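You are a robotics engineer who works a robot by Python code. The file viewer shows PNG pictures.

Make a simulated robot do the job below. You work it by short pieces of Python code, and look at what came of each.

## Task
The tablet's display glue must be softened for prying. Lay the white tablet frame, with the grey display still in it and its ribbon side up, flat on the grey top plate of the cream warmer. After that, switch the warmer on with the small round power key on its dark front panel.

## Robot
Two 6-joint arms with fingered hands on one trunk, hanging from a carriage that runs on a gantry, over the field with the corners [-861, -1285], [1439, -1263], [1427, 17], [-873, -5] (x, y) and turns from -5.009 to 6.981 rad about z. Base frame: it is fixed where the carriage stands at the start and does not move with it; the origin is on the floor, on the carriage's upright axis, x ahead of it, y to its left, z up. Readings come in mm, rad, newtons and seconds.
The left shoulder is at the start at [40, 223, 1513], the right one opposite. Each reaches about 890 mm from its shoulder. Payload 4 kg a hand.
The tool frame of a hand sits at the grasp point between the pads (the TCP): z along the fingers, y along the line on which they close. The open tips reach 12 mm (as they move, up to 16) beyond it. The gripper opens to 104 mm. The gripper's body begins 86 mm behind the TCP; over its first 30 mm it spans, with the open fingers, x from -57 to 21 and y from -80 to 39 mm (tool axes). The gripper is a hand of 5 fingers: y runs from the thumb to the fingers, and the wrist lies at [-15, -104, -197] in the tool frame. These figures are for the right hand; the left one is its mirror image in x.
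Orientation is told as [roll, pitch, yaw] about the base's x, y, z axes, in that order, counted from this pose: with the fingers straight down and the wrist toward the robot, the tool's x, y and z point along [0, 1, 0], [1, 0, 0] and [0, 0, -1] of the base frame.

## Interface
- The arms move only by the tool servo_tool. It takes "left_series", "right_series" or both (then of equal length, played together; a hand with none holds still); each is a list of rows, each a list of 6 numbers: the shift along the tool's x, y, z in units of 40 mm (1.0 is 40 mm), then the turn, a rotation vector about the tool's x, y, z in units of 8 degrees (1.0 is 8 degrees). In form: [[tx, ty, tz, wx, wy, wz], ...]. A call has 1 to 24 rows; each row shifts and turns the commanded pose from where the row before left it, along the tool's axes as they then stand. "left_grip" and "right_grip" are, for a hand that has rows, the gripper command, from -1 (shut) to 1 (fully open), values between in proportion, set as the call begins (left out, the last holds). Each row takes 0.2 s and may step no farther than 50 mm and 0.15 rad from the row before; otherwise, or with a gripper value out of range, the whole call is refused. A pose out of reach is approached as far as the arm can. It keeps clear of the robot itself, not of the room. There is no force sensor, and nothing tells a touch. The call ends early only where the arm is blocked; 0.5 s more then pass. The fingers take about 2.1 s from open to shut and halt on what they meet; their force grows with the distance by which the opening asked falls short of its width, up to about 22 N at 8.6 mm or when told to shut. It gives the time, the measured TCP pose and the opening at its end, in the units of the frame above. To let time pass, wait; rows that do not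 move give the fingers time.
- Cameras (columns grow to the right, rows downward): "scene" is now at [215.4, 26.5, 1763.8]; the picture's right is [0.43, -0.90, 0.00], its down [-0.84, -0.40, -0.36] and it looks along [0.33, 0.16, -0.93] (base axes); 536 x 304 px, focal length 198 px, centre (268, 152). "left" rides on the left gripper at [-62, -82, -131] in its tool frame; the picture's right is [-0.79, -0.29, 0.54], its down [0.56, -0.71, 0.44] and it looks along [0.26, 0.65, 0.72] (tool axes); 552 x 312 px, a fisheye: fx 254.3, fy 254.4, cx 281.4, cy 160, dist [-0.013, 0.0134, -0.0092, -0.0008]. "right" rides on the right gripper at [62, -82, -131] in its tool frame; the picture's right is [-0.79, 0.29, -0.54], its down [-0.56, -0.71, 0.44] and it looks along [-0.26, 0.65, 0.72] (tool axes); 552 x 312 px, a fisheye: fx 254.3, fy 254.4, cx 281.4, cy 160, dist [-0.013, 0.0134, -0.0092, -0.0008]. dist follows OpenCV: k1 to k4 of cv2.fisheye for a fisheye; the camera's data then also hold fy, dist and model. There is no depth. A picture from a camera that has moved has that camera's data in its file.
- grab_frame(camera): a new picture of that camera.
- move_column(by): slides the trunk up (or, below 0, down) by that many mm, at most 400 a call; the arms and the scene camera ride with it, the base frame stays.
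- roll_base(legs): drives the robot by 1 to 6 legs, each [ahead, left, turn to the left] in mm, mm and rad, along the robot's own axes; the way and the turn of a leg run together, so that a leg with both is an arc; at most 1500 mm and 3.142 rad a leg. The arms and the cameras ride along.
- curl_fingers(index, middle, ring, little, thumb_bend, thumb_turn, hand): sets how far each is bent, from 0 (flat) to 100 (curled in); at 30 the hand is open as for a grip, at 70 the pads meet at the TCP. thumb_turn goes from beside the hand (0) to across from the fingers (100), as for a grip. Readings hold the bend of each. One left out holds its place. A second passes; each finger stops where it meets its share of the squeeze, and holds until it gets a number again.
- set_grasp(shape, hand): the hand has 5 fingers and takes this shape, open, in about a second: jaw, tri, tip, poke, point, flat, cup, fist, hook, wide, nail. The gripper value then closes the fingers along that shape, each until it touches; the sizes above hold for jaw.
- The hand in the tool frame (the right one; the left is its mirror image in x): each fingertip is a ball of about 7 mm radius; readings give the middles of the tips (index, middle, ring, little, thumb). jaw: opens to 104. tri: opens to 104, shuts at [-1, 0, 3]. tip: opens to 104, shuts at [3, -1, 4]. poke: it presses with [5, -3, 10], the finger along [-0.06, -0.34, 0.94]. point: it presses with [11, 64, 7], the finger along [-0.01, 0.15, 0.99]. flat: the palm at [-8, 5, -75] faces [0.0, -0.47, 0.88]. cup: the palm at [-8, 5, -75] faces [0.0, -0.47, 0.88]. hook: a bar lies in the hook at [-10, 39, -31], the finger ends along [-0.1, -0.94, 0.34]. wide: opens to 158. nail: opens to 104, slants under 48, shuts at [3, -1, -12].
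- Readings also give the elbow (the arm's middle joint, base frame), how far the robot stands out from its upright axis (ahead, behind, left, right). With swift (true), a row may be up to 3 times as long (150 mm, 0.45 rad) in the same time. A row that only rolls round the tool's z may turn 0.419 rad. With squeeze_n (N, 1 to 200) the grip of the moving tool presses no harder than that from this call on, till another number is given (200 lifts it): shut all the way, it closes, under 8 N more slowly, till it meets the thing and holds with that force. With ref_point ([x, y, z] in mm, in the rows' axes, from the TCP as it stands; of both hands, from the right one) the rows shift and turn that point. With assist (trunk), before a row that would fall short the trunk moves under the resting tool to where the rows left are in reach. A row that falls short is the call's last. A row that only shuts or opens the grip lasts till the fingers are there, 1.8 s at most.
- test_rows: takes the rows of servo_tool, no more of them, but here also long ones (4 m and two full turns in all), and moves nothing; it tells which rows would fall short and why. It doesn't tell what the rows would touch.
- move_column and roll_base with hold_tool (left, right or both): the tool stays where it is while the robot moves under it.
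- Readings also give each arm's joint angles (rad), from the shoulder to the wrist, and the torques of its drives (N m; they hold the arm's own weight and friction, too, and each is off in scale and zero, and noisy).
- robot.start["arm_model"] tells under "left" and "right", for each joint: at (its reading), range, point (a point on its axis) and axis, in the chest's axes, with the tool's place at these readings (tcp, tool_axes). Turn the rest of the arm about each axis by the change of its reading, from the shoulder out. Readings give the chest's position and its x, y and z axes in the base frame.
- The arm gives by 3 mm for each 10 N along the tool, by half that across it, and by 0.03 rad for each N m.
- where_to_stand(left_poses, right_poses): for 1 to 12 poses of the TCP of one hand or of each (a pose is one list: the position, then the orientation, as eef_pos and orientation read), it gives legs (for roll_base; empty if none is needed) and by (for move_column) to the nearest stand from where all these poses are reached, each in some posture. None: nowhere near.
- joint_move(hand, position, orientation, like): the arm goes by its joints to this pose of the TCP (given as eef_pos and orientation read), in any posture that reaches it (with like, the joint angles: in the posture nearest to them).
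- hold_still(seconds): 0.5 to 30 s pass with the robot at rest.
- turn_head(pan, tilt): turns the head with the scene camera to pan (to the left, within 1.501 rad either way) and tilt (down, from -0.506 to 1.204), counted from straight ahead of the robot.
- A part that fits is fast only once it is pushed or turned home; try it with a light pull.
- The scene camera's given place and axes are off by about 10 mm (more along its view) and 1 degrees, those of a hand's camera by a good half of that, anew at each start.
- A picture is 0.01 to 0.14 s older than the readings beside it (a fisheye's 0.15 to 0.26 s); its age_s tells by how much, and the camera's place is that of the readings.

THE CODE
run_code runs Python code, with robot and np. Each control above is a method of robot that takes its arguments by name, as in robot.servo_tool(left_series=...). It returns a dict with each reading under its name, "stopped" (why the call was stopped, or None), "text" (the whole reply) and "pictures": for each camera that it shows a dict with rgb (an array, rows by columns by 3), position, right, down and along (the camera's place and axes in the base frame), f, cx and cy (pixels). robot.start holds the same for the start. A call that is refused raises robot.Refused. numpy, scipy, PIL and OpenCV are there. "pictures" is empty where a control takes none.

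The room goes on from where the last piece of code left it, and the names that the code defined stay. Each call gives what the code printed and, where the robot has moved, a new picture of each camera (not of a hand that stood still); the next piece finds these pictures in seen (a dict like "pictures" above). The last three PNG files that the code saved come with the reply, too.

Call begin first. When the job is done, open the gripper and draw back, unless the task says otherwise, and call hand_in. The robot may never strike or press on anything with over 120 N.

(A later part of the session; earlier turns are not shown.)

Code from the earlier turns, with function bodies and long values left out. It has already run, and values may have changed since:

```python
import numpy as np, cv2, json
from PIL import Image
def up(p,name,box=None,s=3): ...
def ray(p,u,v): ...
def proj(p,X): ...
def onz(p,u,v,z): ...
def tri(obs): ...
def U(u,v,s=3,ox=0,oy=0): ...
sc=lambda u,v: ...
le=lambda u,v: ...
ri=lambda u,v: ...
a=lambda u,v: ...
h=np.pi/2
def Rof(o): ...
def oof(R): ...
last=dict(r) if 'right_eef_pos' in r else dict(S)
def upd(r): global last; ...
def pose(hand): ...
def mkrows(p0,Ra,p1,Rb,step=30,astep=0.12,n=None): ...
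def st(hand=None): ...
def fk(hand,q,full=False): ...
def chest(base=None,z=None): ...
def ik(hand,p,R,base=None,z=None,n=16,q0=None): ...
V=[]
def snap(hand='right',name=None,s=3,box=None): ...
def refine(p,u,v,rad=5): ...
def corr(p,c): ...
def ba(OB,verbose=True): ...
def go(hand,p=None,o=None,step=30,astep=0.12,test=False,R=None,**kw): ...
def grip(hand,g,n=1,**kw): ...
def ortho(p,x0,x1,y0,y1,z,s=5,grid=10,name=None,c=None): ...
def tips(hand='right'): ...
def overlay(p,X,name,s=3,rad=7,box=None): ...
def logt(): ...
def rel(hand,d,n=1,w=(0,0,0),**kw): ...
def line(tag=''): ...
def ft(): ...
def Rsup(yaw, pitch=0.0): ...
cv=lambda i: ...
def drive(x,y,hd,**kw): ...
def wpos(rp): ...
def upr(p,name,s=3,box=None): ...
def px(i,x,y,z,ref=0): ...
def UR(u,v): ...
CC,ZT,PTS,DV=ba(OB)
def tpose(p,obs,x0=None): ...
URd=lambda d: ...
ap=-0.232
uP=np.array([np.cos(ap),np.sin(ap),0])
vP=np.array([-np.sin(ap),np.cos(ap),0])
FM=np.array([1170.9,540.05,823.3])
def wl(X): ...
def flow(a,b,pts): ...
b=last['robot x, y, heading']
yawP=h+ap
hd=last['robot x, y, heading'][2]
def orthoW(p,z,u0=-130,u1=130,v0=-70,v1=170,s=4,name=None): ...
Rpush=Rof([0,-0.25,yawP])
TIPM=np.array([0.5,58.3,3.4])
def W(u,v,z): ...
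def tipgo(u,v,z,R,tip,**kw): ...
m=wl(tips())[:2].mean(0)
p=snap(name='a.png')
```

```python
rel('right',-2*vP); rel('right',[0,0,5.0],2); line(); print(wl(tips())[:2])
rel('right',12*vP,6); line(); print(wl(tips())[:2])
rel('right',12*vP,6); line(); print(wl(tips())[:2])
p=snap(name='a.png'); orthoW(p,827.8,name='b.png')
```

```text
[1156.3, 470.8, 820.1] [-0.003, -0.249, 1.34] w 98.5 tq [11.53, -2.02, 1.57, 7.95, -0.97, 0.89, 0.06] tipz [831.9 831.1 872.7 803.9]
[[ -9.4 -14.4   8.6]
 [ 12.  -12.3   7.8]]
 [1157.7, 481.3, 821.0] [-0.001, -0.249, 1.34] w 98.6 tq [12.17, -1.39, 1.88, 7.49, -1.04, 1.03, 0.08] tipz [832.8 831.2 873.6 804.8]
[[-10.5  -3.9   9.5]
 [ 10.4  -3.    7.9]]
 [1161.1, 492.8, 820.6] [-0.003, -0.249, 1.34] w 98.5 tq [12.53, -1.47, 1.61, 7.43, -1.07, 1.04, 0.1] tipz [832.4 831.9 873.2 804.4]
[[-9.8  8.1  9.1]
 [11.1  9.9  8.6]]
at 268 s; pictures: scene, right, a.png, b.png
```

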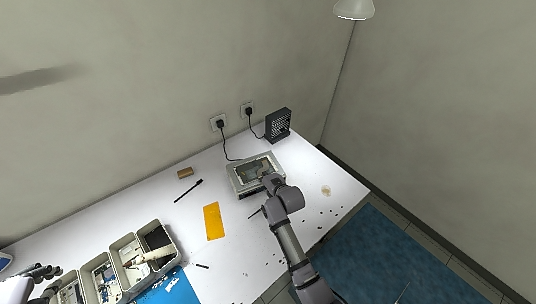

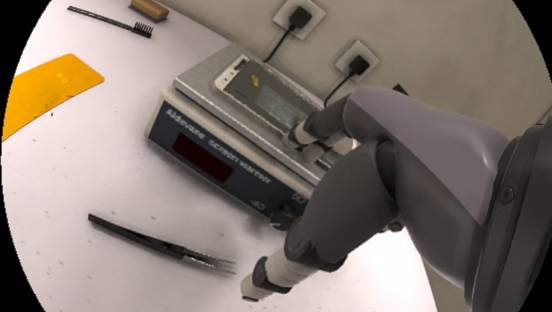

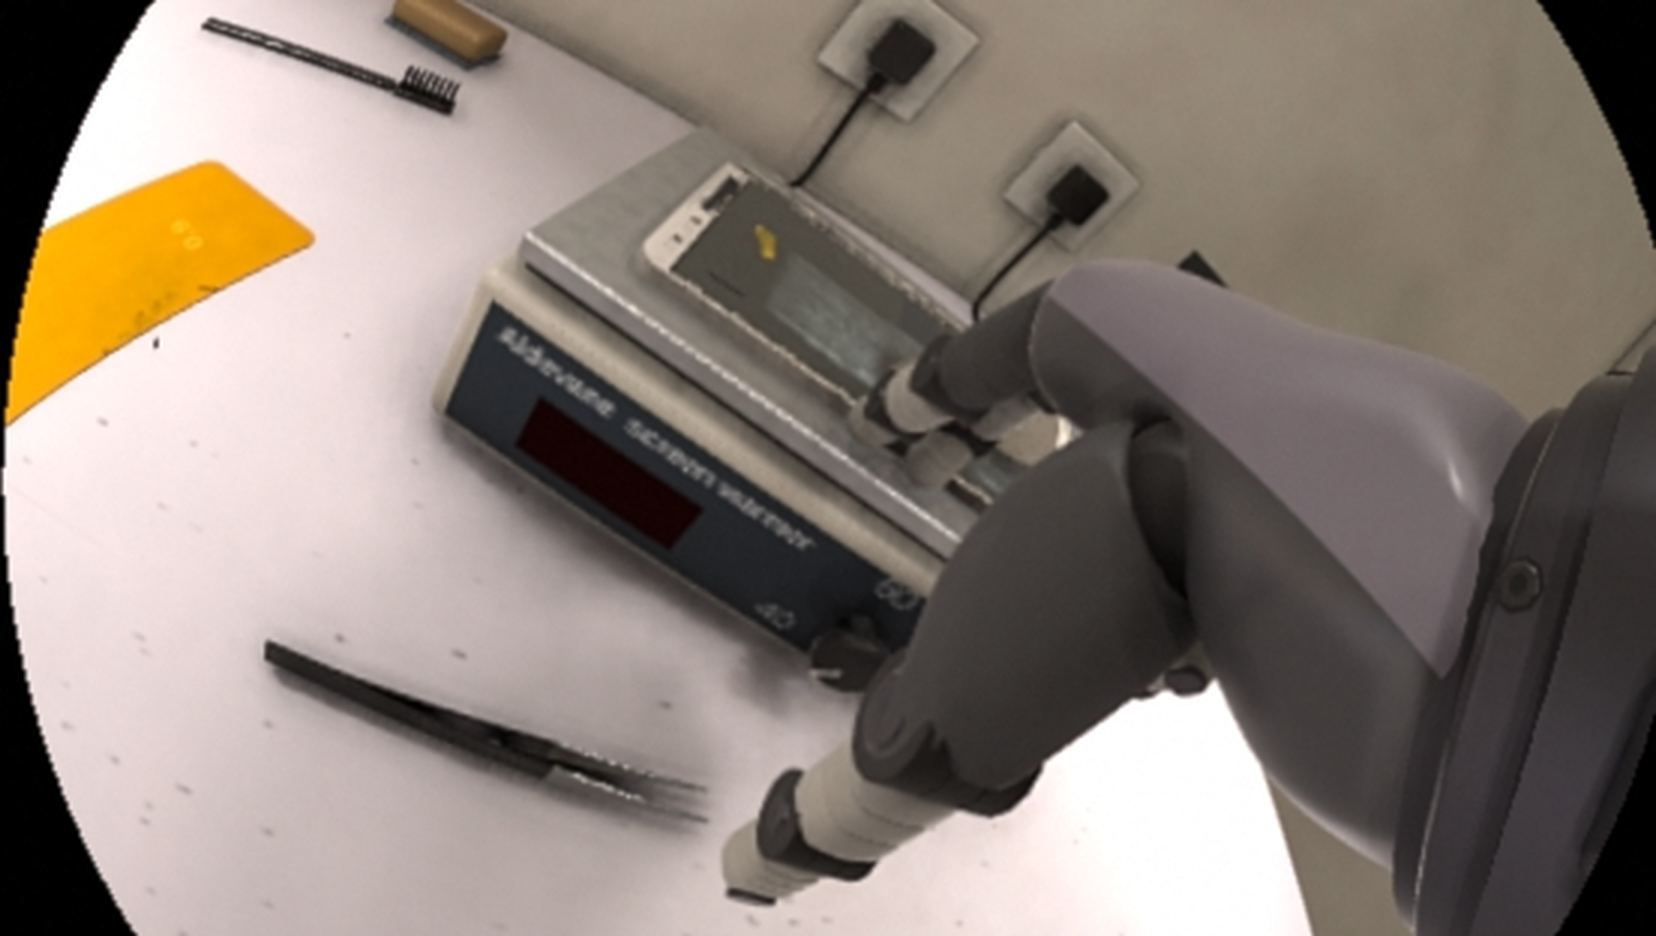

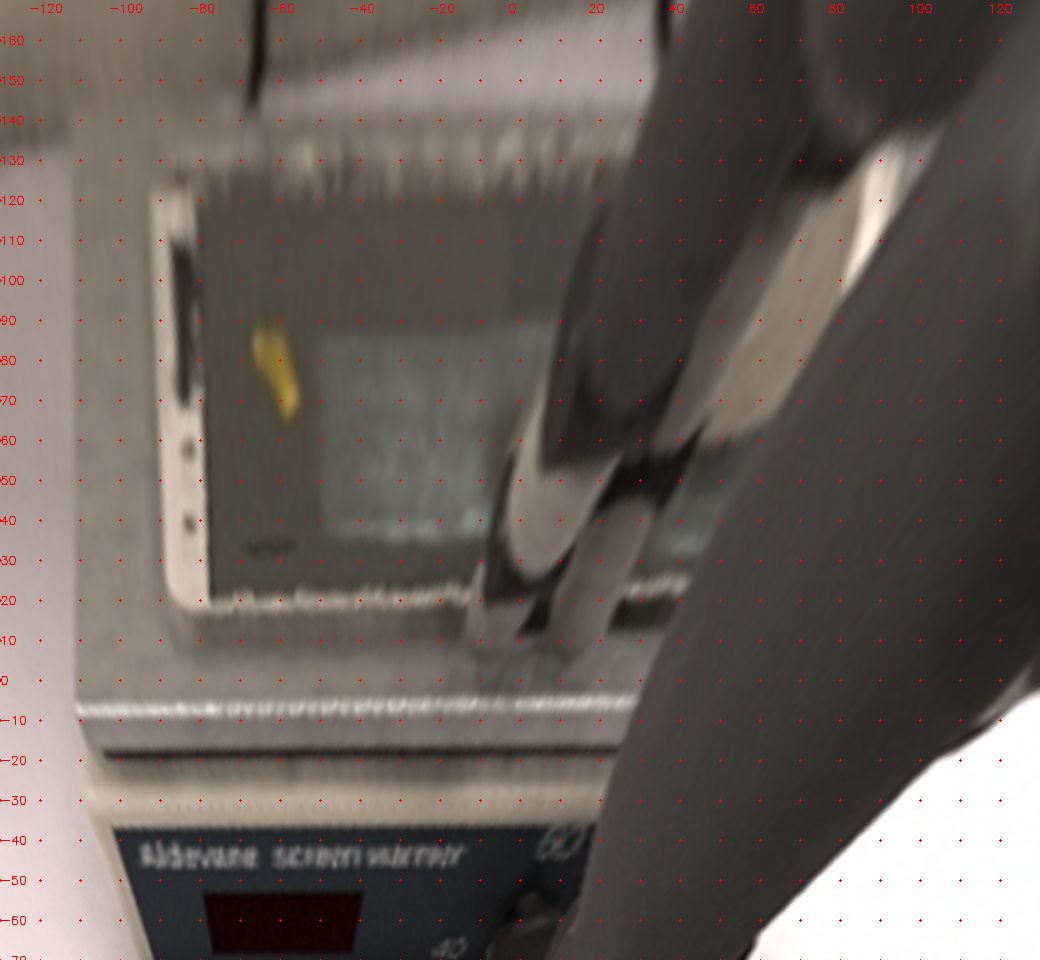

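```python
rel('right',-8*vP+[0,0,2],2); rel('right',-10*vP+[0,0,50],4)
go('right',W(80,40,930),[0,0,yawP]); st('right')
p=snap(name='a.png'); orthoW(p,826,v0=-30,v1=180,name='b.png')
```

```text
right [1258.7, 562.2, 928.1] [0.0, -0.002, 1.337] w 98.7 q [0.799, 0.094, 0.0, 1.08, 0.099, -1.236, -0.044] elb [1103.9, 182.8, 1060.8]
t 271.7 base [788.9, -57.8, 1.346] chest [786.0, -58.5, 1280.2]
at 272 s; pictures: scene, right, a.png, b.png
```

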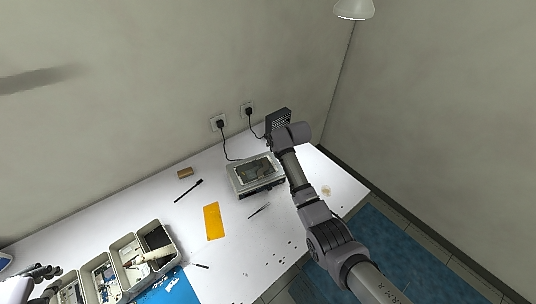

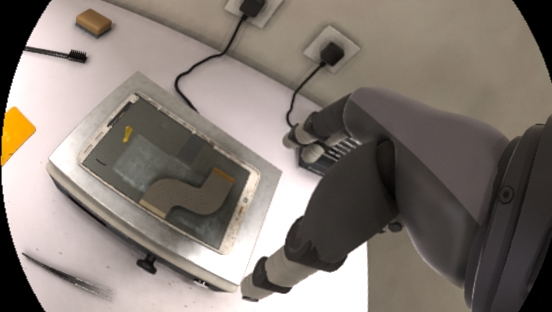

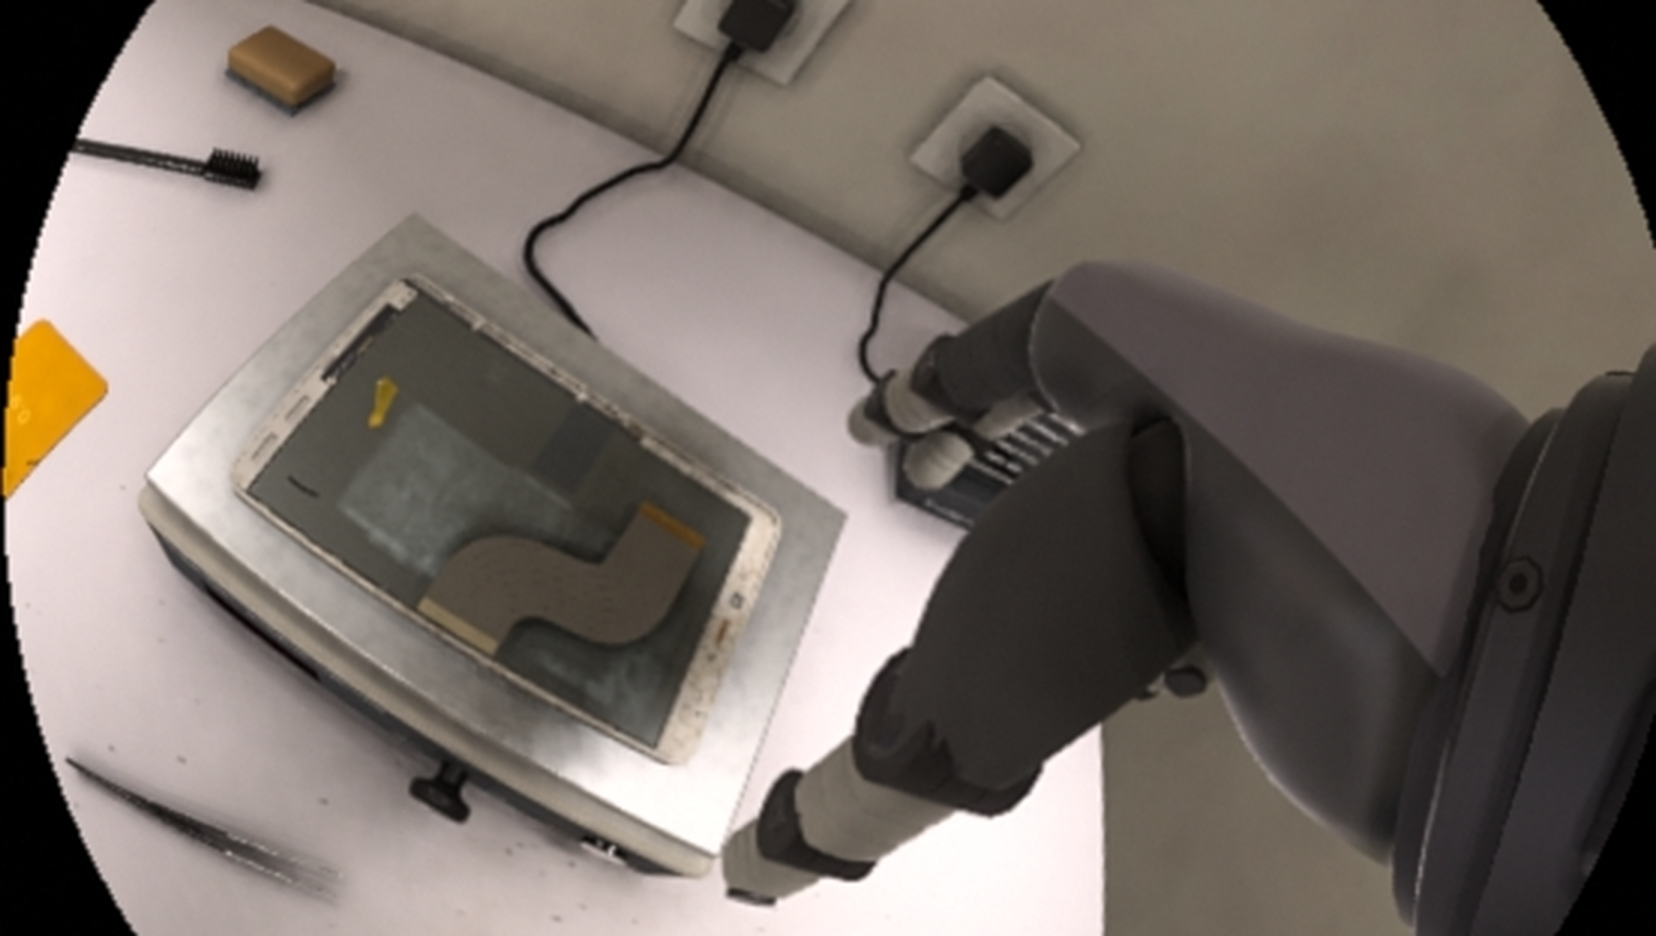

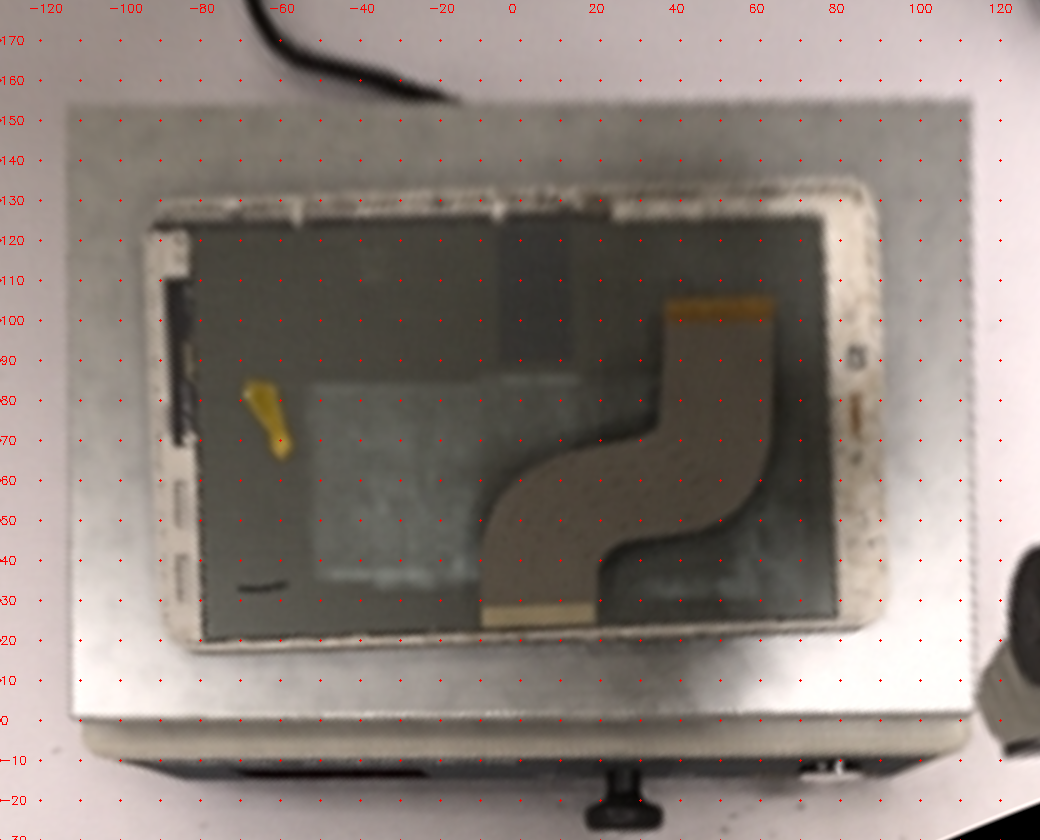

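```python
go('right',W(90,-130,900),[0,-0.3,yawP])
r=upd(robot.set_grasp(shape='point',hand='right')); ft()
Rk=Rof([0,-0.62,yawP]); TI=np.array(last['right_fingertips'][0]); print(wl(PTS['key']))
tipgo(86.7,-60,850,Rk,TI); st('right'); print(wl(tips()))
p=snap(name='a.png'); iK0=len(V)-1
```

```text
tips [[11.5, 66.7, -1.4], [-9.8, -8.7, -54.4], [-25.3, -9.9, -60.2], [-40.8, -11.9, -59.8], [18.7, 32.9, -26.9]] [26.0, 98.0, 98.0, 95.0, 94.0, 84.0]
[[ 86.6 -11.3 -34.9]]
right [1240.9, 407.1, 809.6] [0.003, -0.622, 1.34] w 96.0 q [-0.066, 0.185, 0.0, 1.627, 0.154, -0.291, 0.033] elb [1074.7, -77.1, 940.1]
t 277.0 base [788.9, -57.8, 1.346] chest [785.9, -58.8, 1280.2]
[[  87.6  -62.5   22.5]
 [ 109.3 -152.1   28.3]
 [ 125.  -156.5   30.9]
 [ 141.3 -160.4   34.1]
 [  80.3 -103.8   26.5]]
at 278 s; pictures: scene, right, a.png
```

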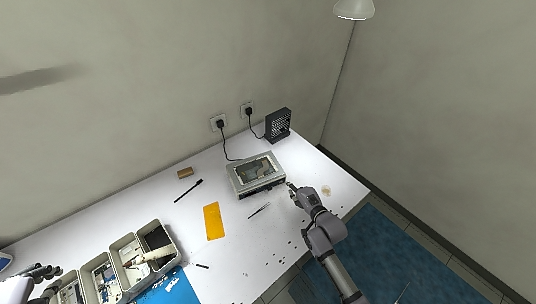

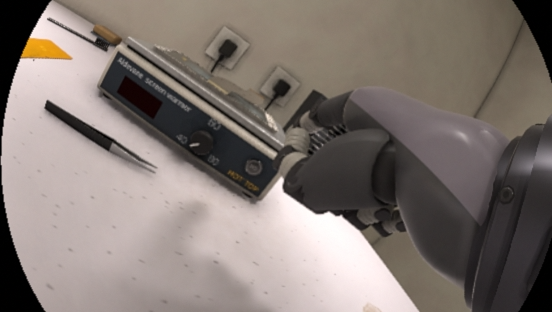

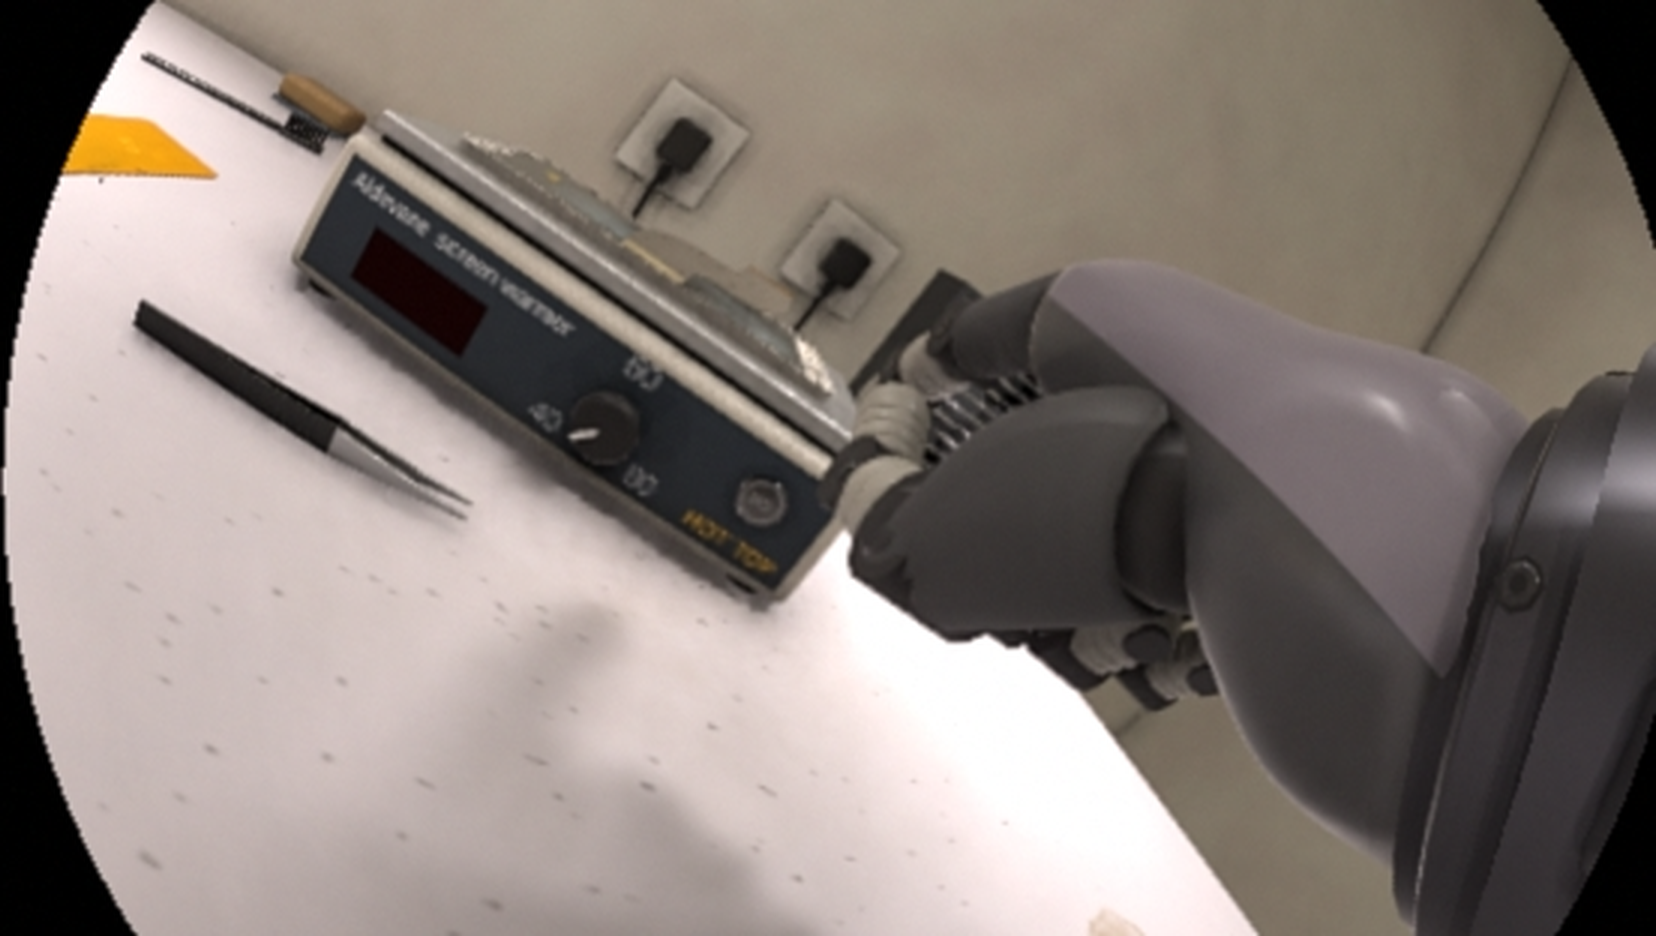

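```python
ft(); print('key resid',proj(corr(V[-1],CC),PTS['key'])[0]-U(762,503))
r=upd(robot.move_column(by=-52)); st('right'); print(wl(tips()))
KEY=np.array([86.7,-11.0,788.4-FM[2]])
def aim(v,n=4):
    m=wl(tips())[0]; d=np.array([KEY[0],v,KEY[2]])-m
    rel('right',d[0]*uP+d[1]*vP+[0,0,d[2]],n)
aim(-32,6); line(); ft(); print(wl(tips()))
p=snap(); overlay(p,np.vstack([tips()[:1],PTS['key']]),'a.png',s=6,box=(170,70,370,230)); iK1=len(V)-1
```

```text
tips [[11.0, 62.4, 0.2], [-10.4, -7.1, -56.8], [-26.1, -9.2, -61.5], [-42.4, -10.5, -66.5], [18.5, 31.2, -27.1]] [29.0, 100.0, 100.0, 100.0, 100.0, 87.0]
key resid [-0.973 -1.554]
right [1239.5, 408.9, 758.2] [0.003, -0.622, 1.34] w 96.0 q [-0.065, 0.185, 0.0, 1.623, 0.154, -0.291, 0.033] elb [1075.5, -76.3, 886.2]
t 278.8 base [788.9, -57.8, 1.346] chest [786.6, -59.2, 1229.7]
[[  85.9  -61.1  -28.9]
 [ 107.5 -150.7  -23.1]
 [ 123.3 -155.1  -20.5]
 [ 139.6 -159.   -17.3]
 [  78.5 -102.4  -24.9]]
 [1247.6, 435.2, 752.2] [0.003, -0.622, 1.34] w 96.0 tq [7.67, 3.28, 1.56, 7.62, -1.15, 1.21, 0.14] tipz [788.4 794.2 796.8 792.4]
   tips [[11.0, 62.4, 0.2], [-10.4, -7.1, -56.8], [-26.1, -9.2, -61.5], [-42.4, -10.5, -66.5], [18.5, 31.2, -27.1]] [29.0, 100.0, 100.0, 100.0, 100.0, 87.0]
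[[  87.7  -33.6  -34.9]
 [ 109.4 -123.2  -29.1]
 [ 125.1 -127.6  -26.5]
 [ 141.4 -131.6  -23.3]
 [  80.3  -74.9  -30.9]]
at 282 s; pictures: scene, right, left, a.png
```

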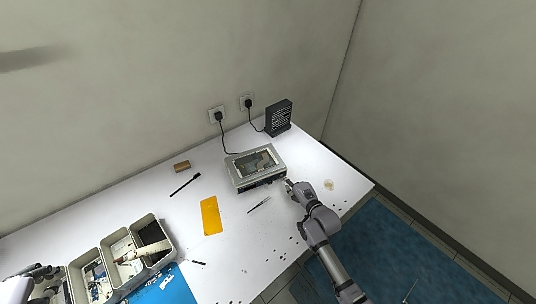

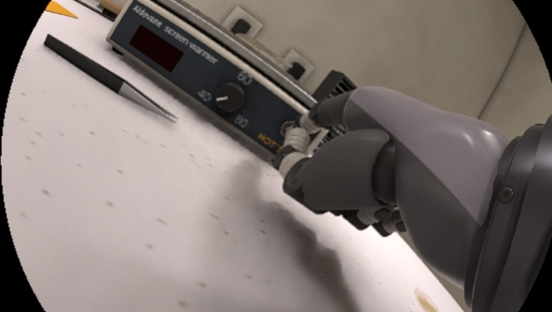

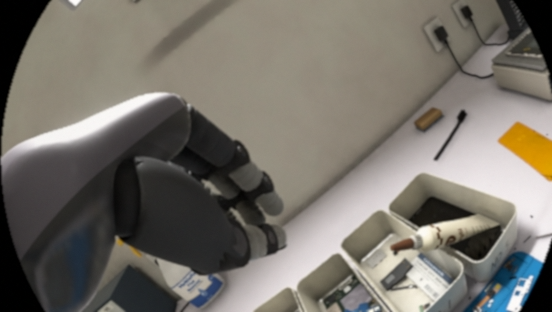

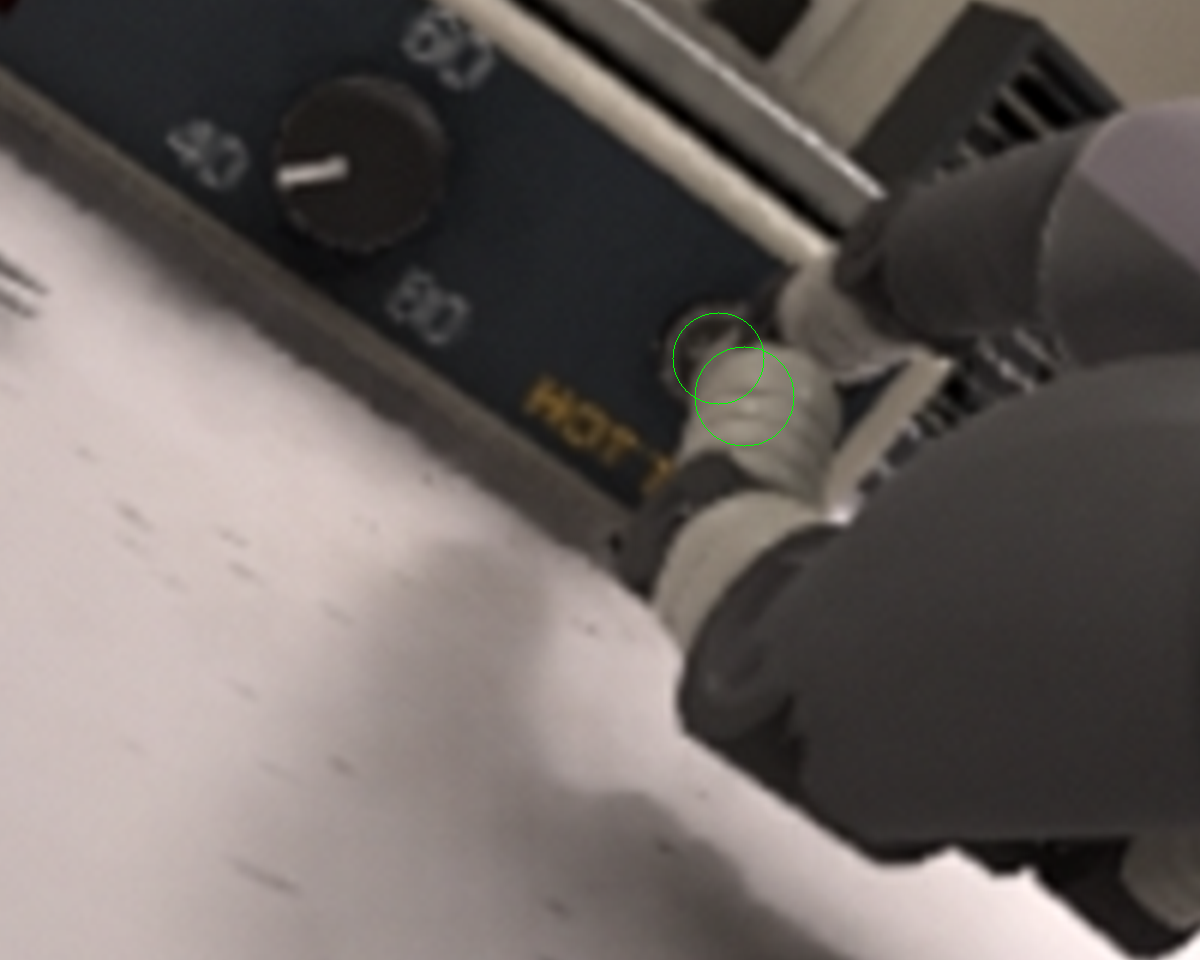

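```python
def disp(p):
    q=corr(p,CC); X=np.array([W(u,-7,z) for u in np.arange(-80,-40,2) for z in np.arange(770,788,2)])
    uv=proj(q,X).round().astype(int); c=p['rgb'][uv[:,1].clip(0,311),uv[:,0].clip(0,551)]
    return c.mean(0).round(0), c.max(0)
print(disp(V[-1]))
rel('right',9*vP-0.7*uP+[0,0,-0.6],4); adv=9; line(adv); print('   ',wl(tips())[0],last['right_fingertips'][0])
for i in range(8):
    rel('right',1.5*vP,2); adv+=1.5; p=snap(); line(adv); d=disp(p); print('   ',wl(tips())[0],last['right_fingertips'][0],d)
    if d[1][0]>110 or last['right_joint torques'][0]>13.5: break
up(p,'a.png')
```

```text
(array([19.,  2.,  2.]), array([21,  4,  4], dtype=uint8))
9 [1249.4, 445.4, 751.1] [0.003, -0.622, 1.34] w 96.0 tq [8.67, 2.49, 2.04, 7.08, -1.11, 1.15, 0.1] tipz [787.3 793.1 795.7 791.3]
    [ 87.1 -23.3 -36. ] [11.0, 62.4, 0.2]
10.5 [1249.9, 445.8, 750.8] [0.003, -0.622, 1.34] w 96.0 tq [8.96, 3.96, 1.66, 7.18, -1.0, 1.24, 0.05] tipz [787.  792.8 795.4 791. ]
    [ 87.5 -22.8 -36.3] [11.0, 62.4, 0.2] (array([20.,  2.,  2.]), array([22,  4,  4], dtype=uint8))
12.0 [1249.9, 446.1, 750.2] [0.003, -0.622, 1.34] w 96.0 tq [9.65, 3.6, 1.89, 7.97, -0.89, 1.19, 0.09] tipz [786.4 792.2 794.8 790.4]
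    [ 87.4 -22.5 -36.9] [11.0, 62.4, 0.2] (array([21.,  2.,  2.]), array([24,  4,  5], dtype=uint8))
13.5 [1250.6, 448.6, 752.4] [0.003, -0.622, 1.34] w 96.0 tq [8.92, 3.19, 1.66, 6.94, -1.06, 1.23, 0.04] tipz [788.6 794.4 797.  792.6]
    [ 87.5 -19.9 -34.7] [11.0, 62.4, 0.2] (array([21.,  2.,  2.]), array([23,  4,  4], dtype=uint8))
15.0 [1249.5, 449.2, 751.1] [0.003, -0.622, 1.34] w 96.0 tq [8.57, 3.54, 1.65, 7.32, -0.97, 1.24, 0.13] tipz [787.3 793.1 795.7 791.3]
    [ 86.3 -19.5 -36. ] [11.0, 62.4, 0.2] (array([20.,  2.,  2.]), array([22,  5,  5], dtype=uint8))
16.5 [1250.7, 450.0, 751.2] [0.002, -0.623, 1.34] w 96.0 tq [9.65, 1.94, 1.64, 7.68, -0.97, 1.2, 0.16] tipz [787.7 793.2 795.7 791.4]
    [ 87.6 -18.3 -35.6] [10.7, 62.7, 0.1] (array([147.,  82.,  75.]), array([255, 218, 203], dtype=uint8))
at 288 s; pictures: scene, right, a.png
```

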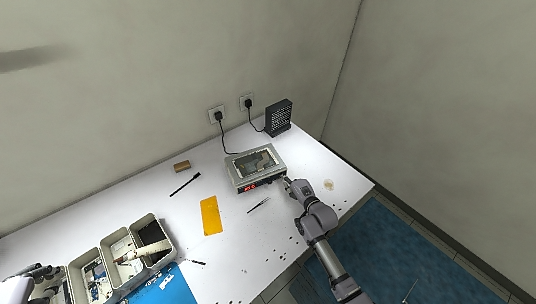

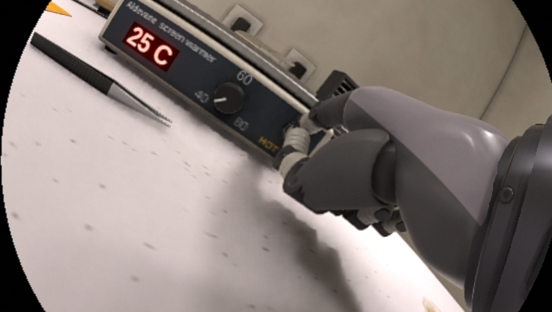

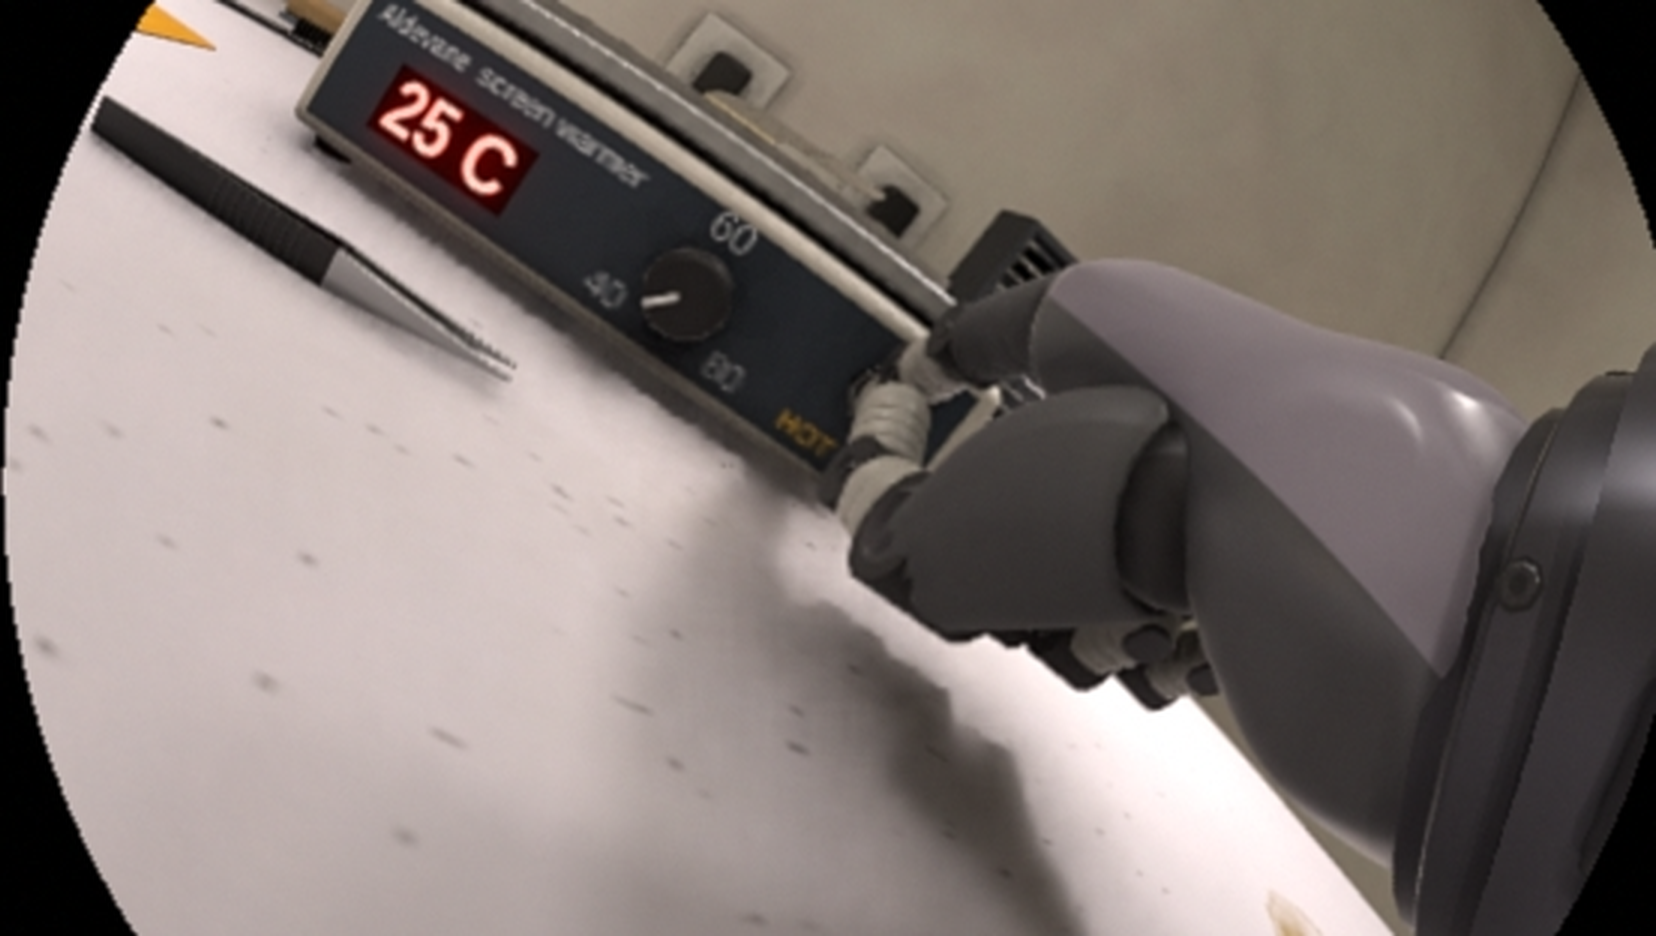

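```python
rel('right',-45*vP,5); line()
r=upd(robot.move_column(by=110))
go('right',W(90,-150,890),[0,-0.2,yawP])
r=upd(robot.set_grasp(shape='jaw',hand='right')); grip('right',1.0); grip('left',1.0)
upd(robot.hold_still(seconds=4)); st()
p=snap(name='a.png')
ps=robot.grab_frame(camera='scene')['pictures']['scene']; up(ps,'b.png',None,3)
```

```text
[1239.7, 405.5, 751.1] [0.002, -0.623, 1.34] w 0.1 tq [6.34, 3.44, 1.29, 7.6, -0.95, 1.12, 0.15] tipz [787.6 793.1 795.6 791.3]
left [578.4, 498.3, 1095.2] [0.0, -0.548, 1.341] w 98.7 q [-0.086, 0.461, 0.0, 2.382, 0.147, -1.077, 0.374] elb [427.3, 70.4, 1024.9]
right [1224.4, 372.2, 891.0] [0.0, -0.202, 1.338] w 98.0 q [0.002, 0.206, 0.0, 1.866, 0.157, -1.016, 0.075] elb [1088.7, -58.5, 1002.2]
t 303.3 base [788.9, -57.8, 1.346] chest [785.4, -58.1, 1337.3]
at 304 s; pictures: scene, right, left, a.png, b.png
```

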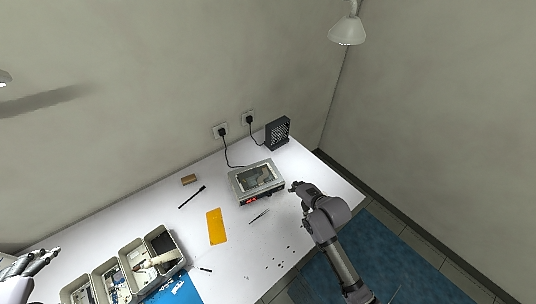

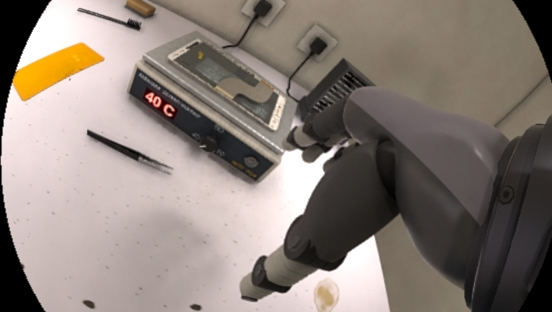

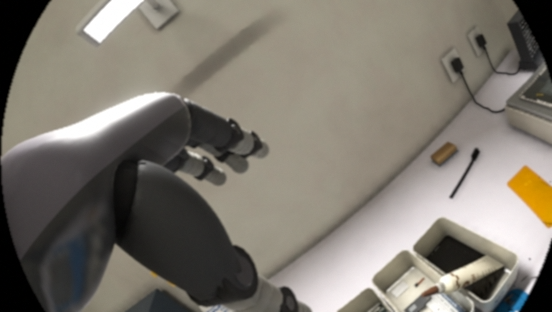

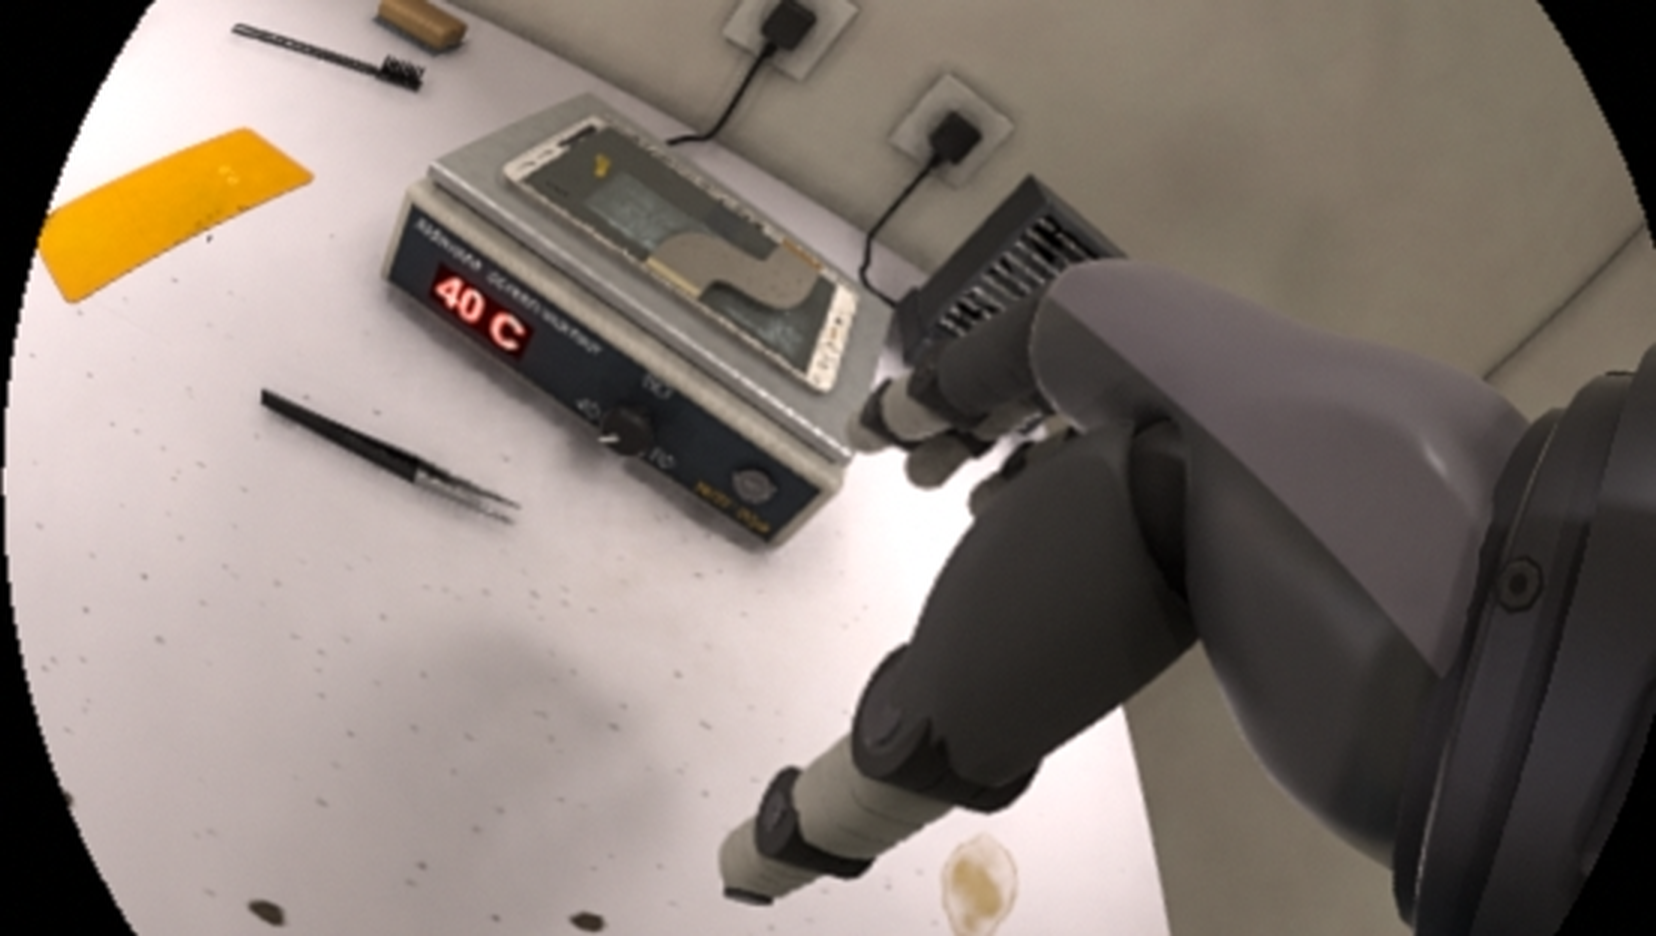

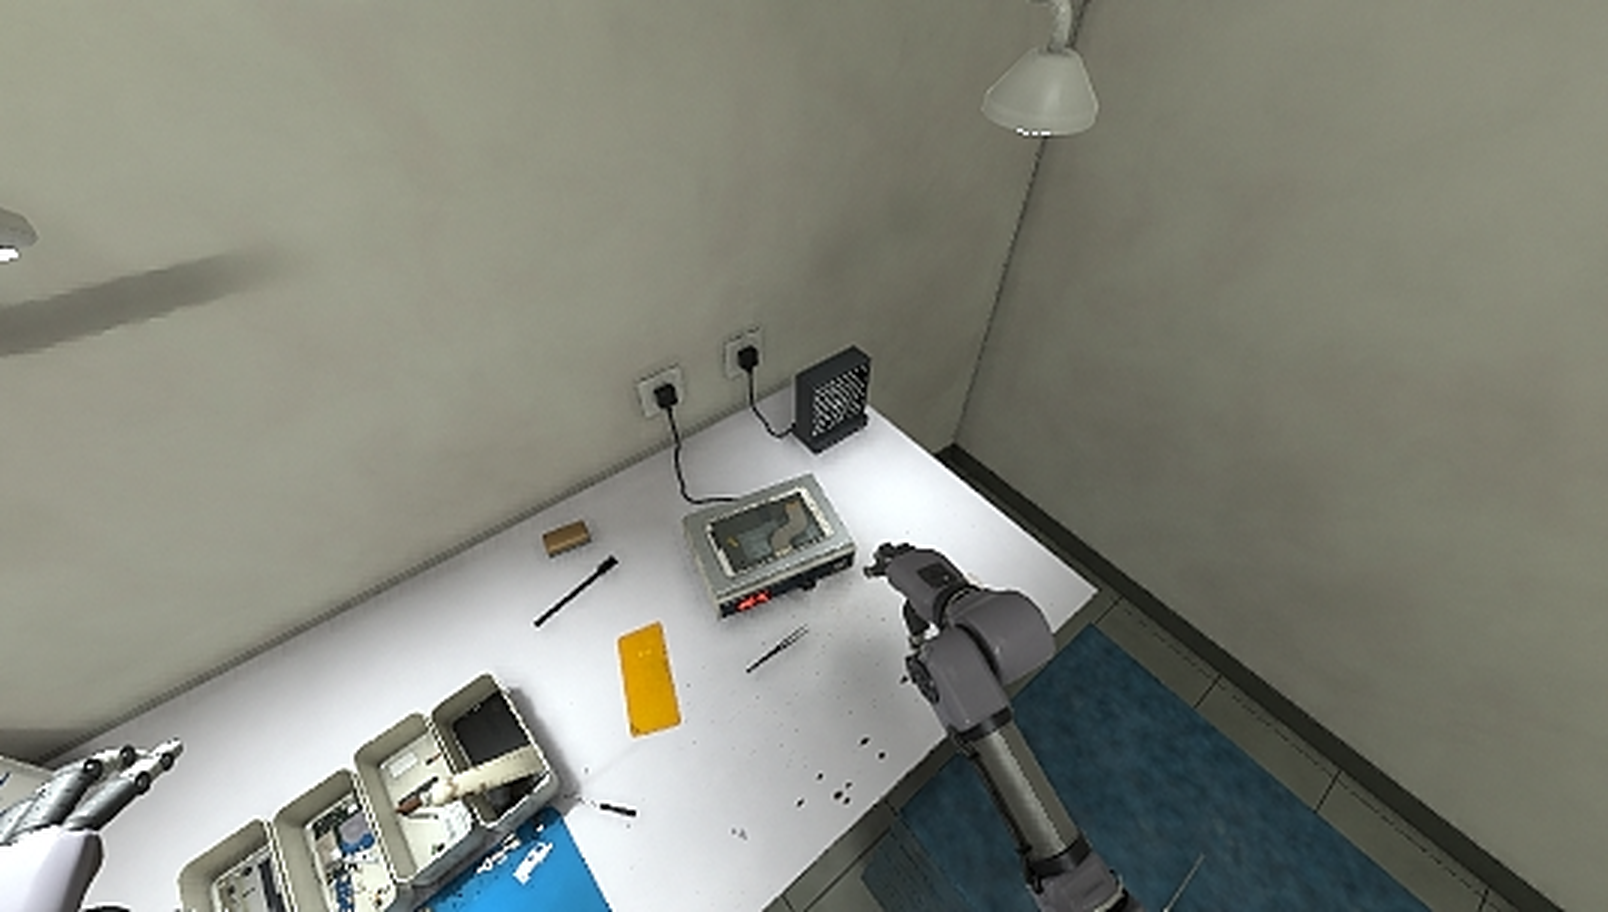

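```python
r=upd(robot.move_column(by=100))
drive(650,-380,1.45)
r=upd(robot.turn_head(pan=0.0,tilt=0.85)); st()
ps=robot.grab_frame(camera='scene')['pictures']['scene']; up(ps,'a.png',None,3)
```

```text
left [379.8, 149.0, 1196.4] [-0.002, -0.549, 1.446] w 98.7 q [-0.086, 0.461, 0.0, 2.381, 0.147, -1.075, 0.374] elb [277.9, -288.7, 1127.6]
right [1036.6, 96.3, 991.6] [0.0, -0.201, 1.445] w 98.0 q [0.002, 0.206, 0.0, 1.864, 0.157, -1.014, 0.073] elb [947.4, -347.8, 1099.4]
t 309.9 base [646.7, -382.3, 1.45] chest [647.2, -381.2, 1437.1]
at 310 s; pictures: scene, right, left, a.png
```

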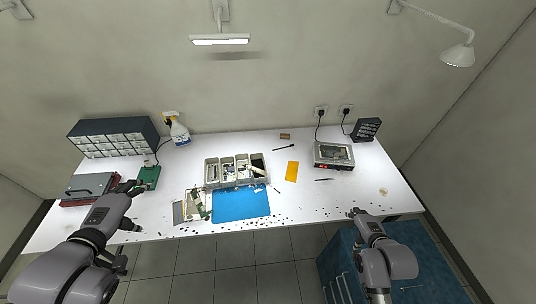

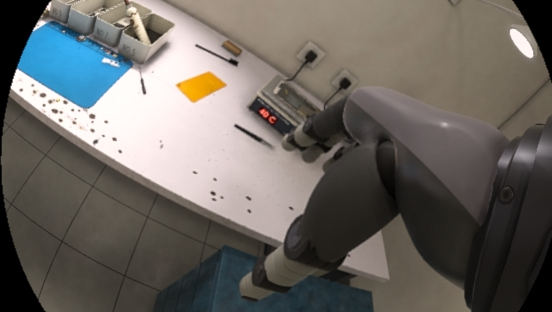

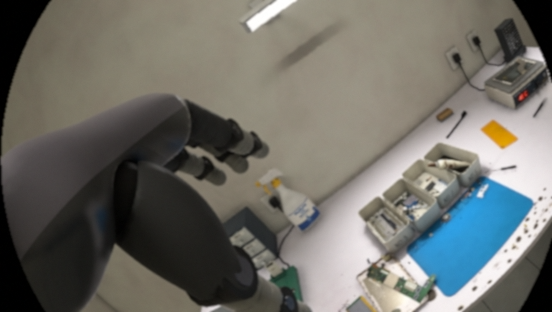

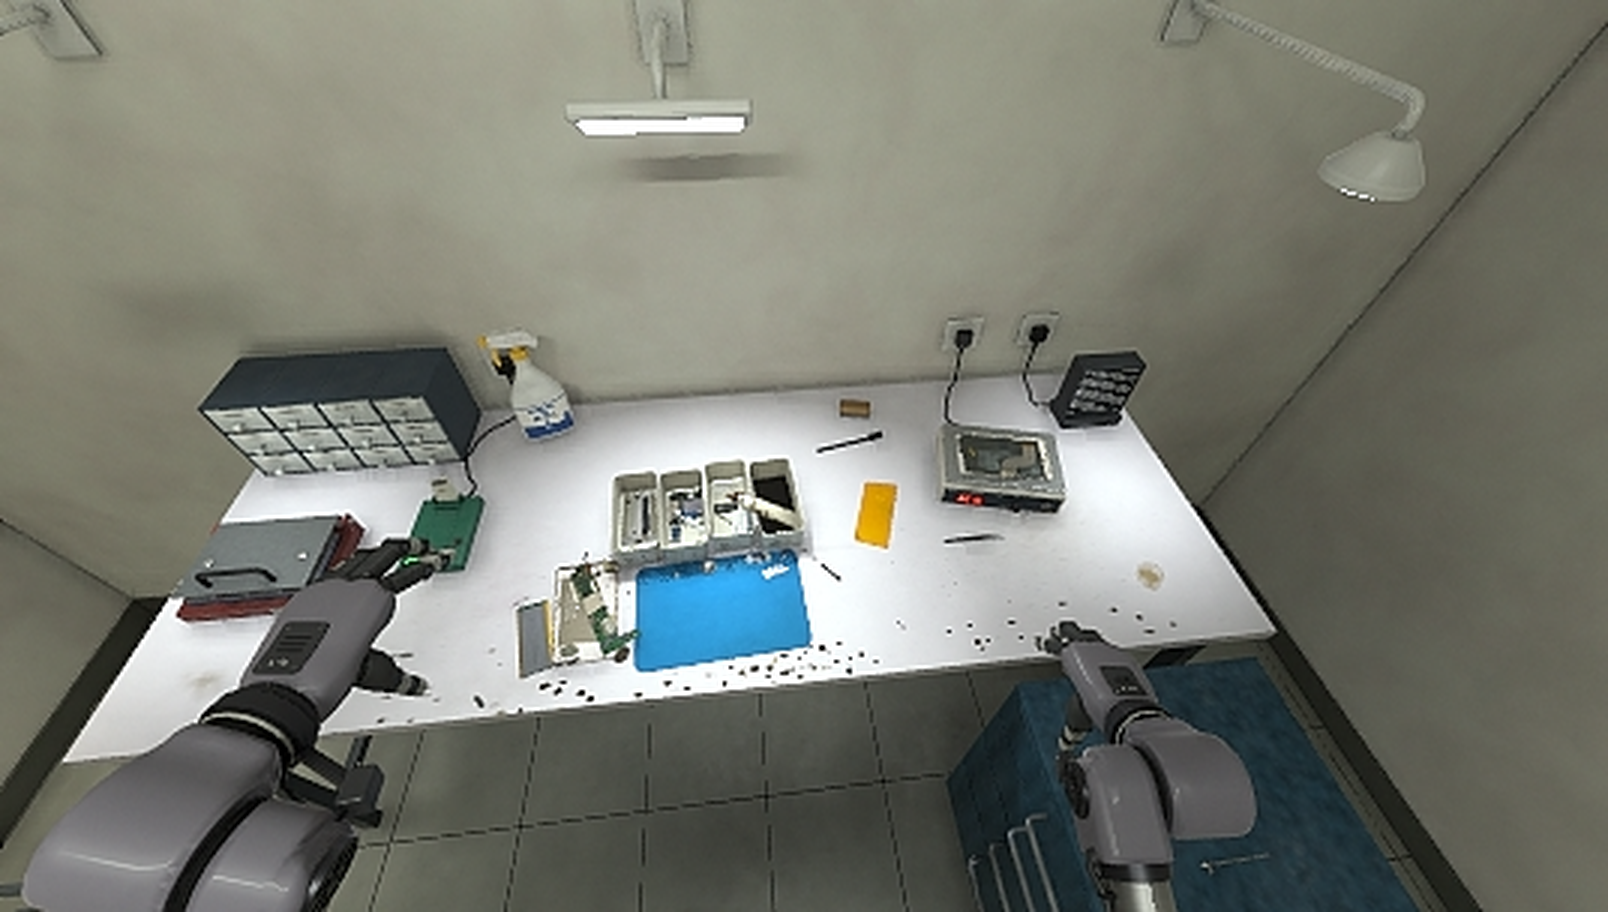

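Request:
hand_in()

```text
Handed in.
```

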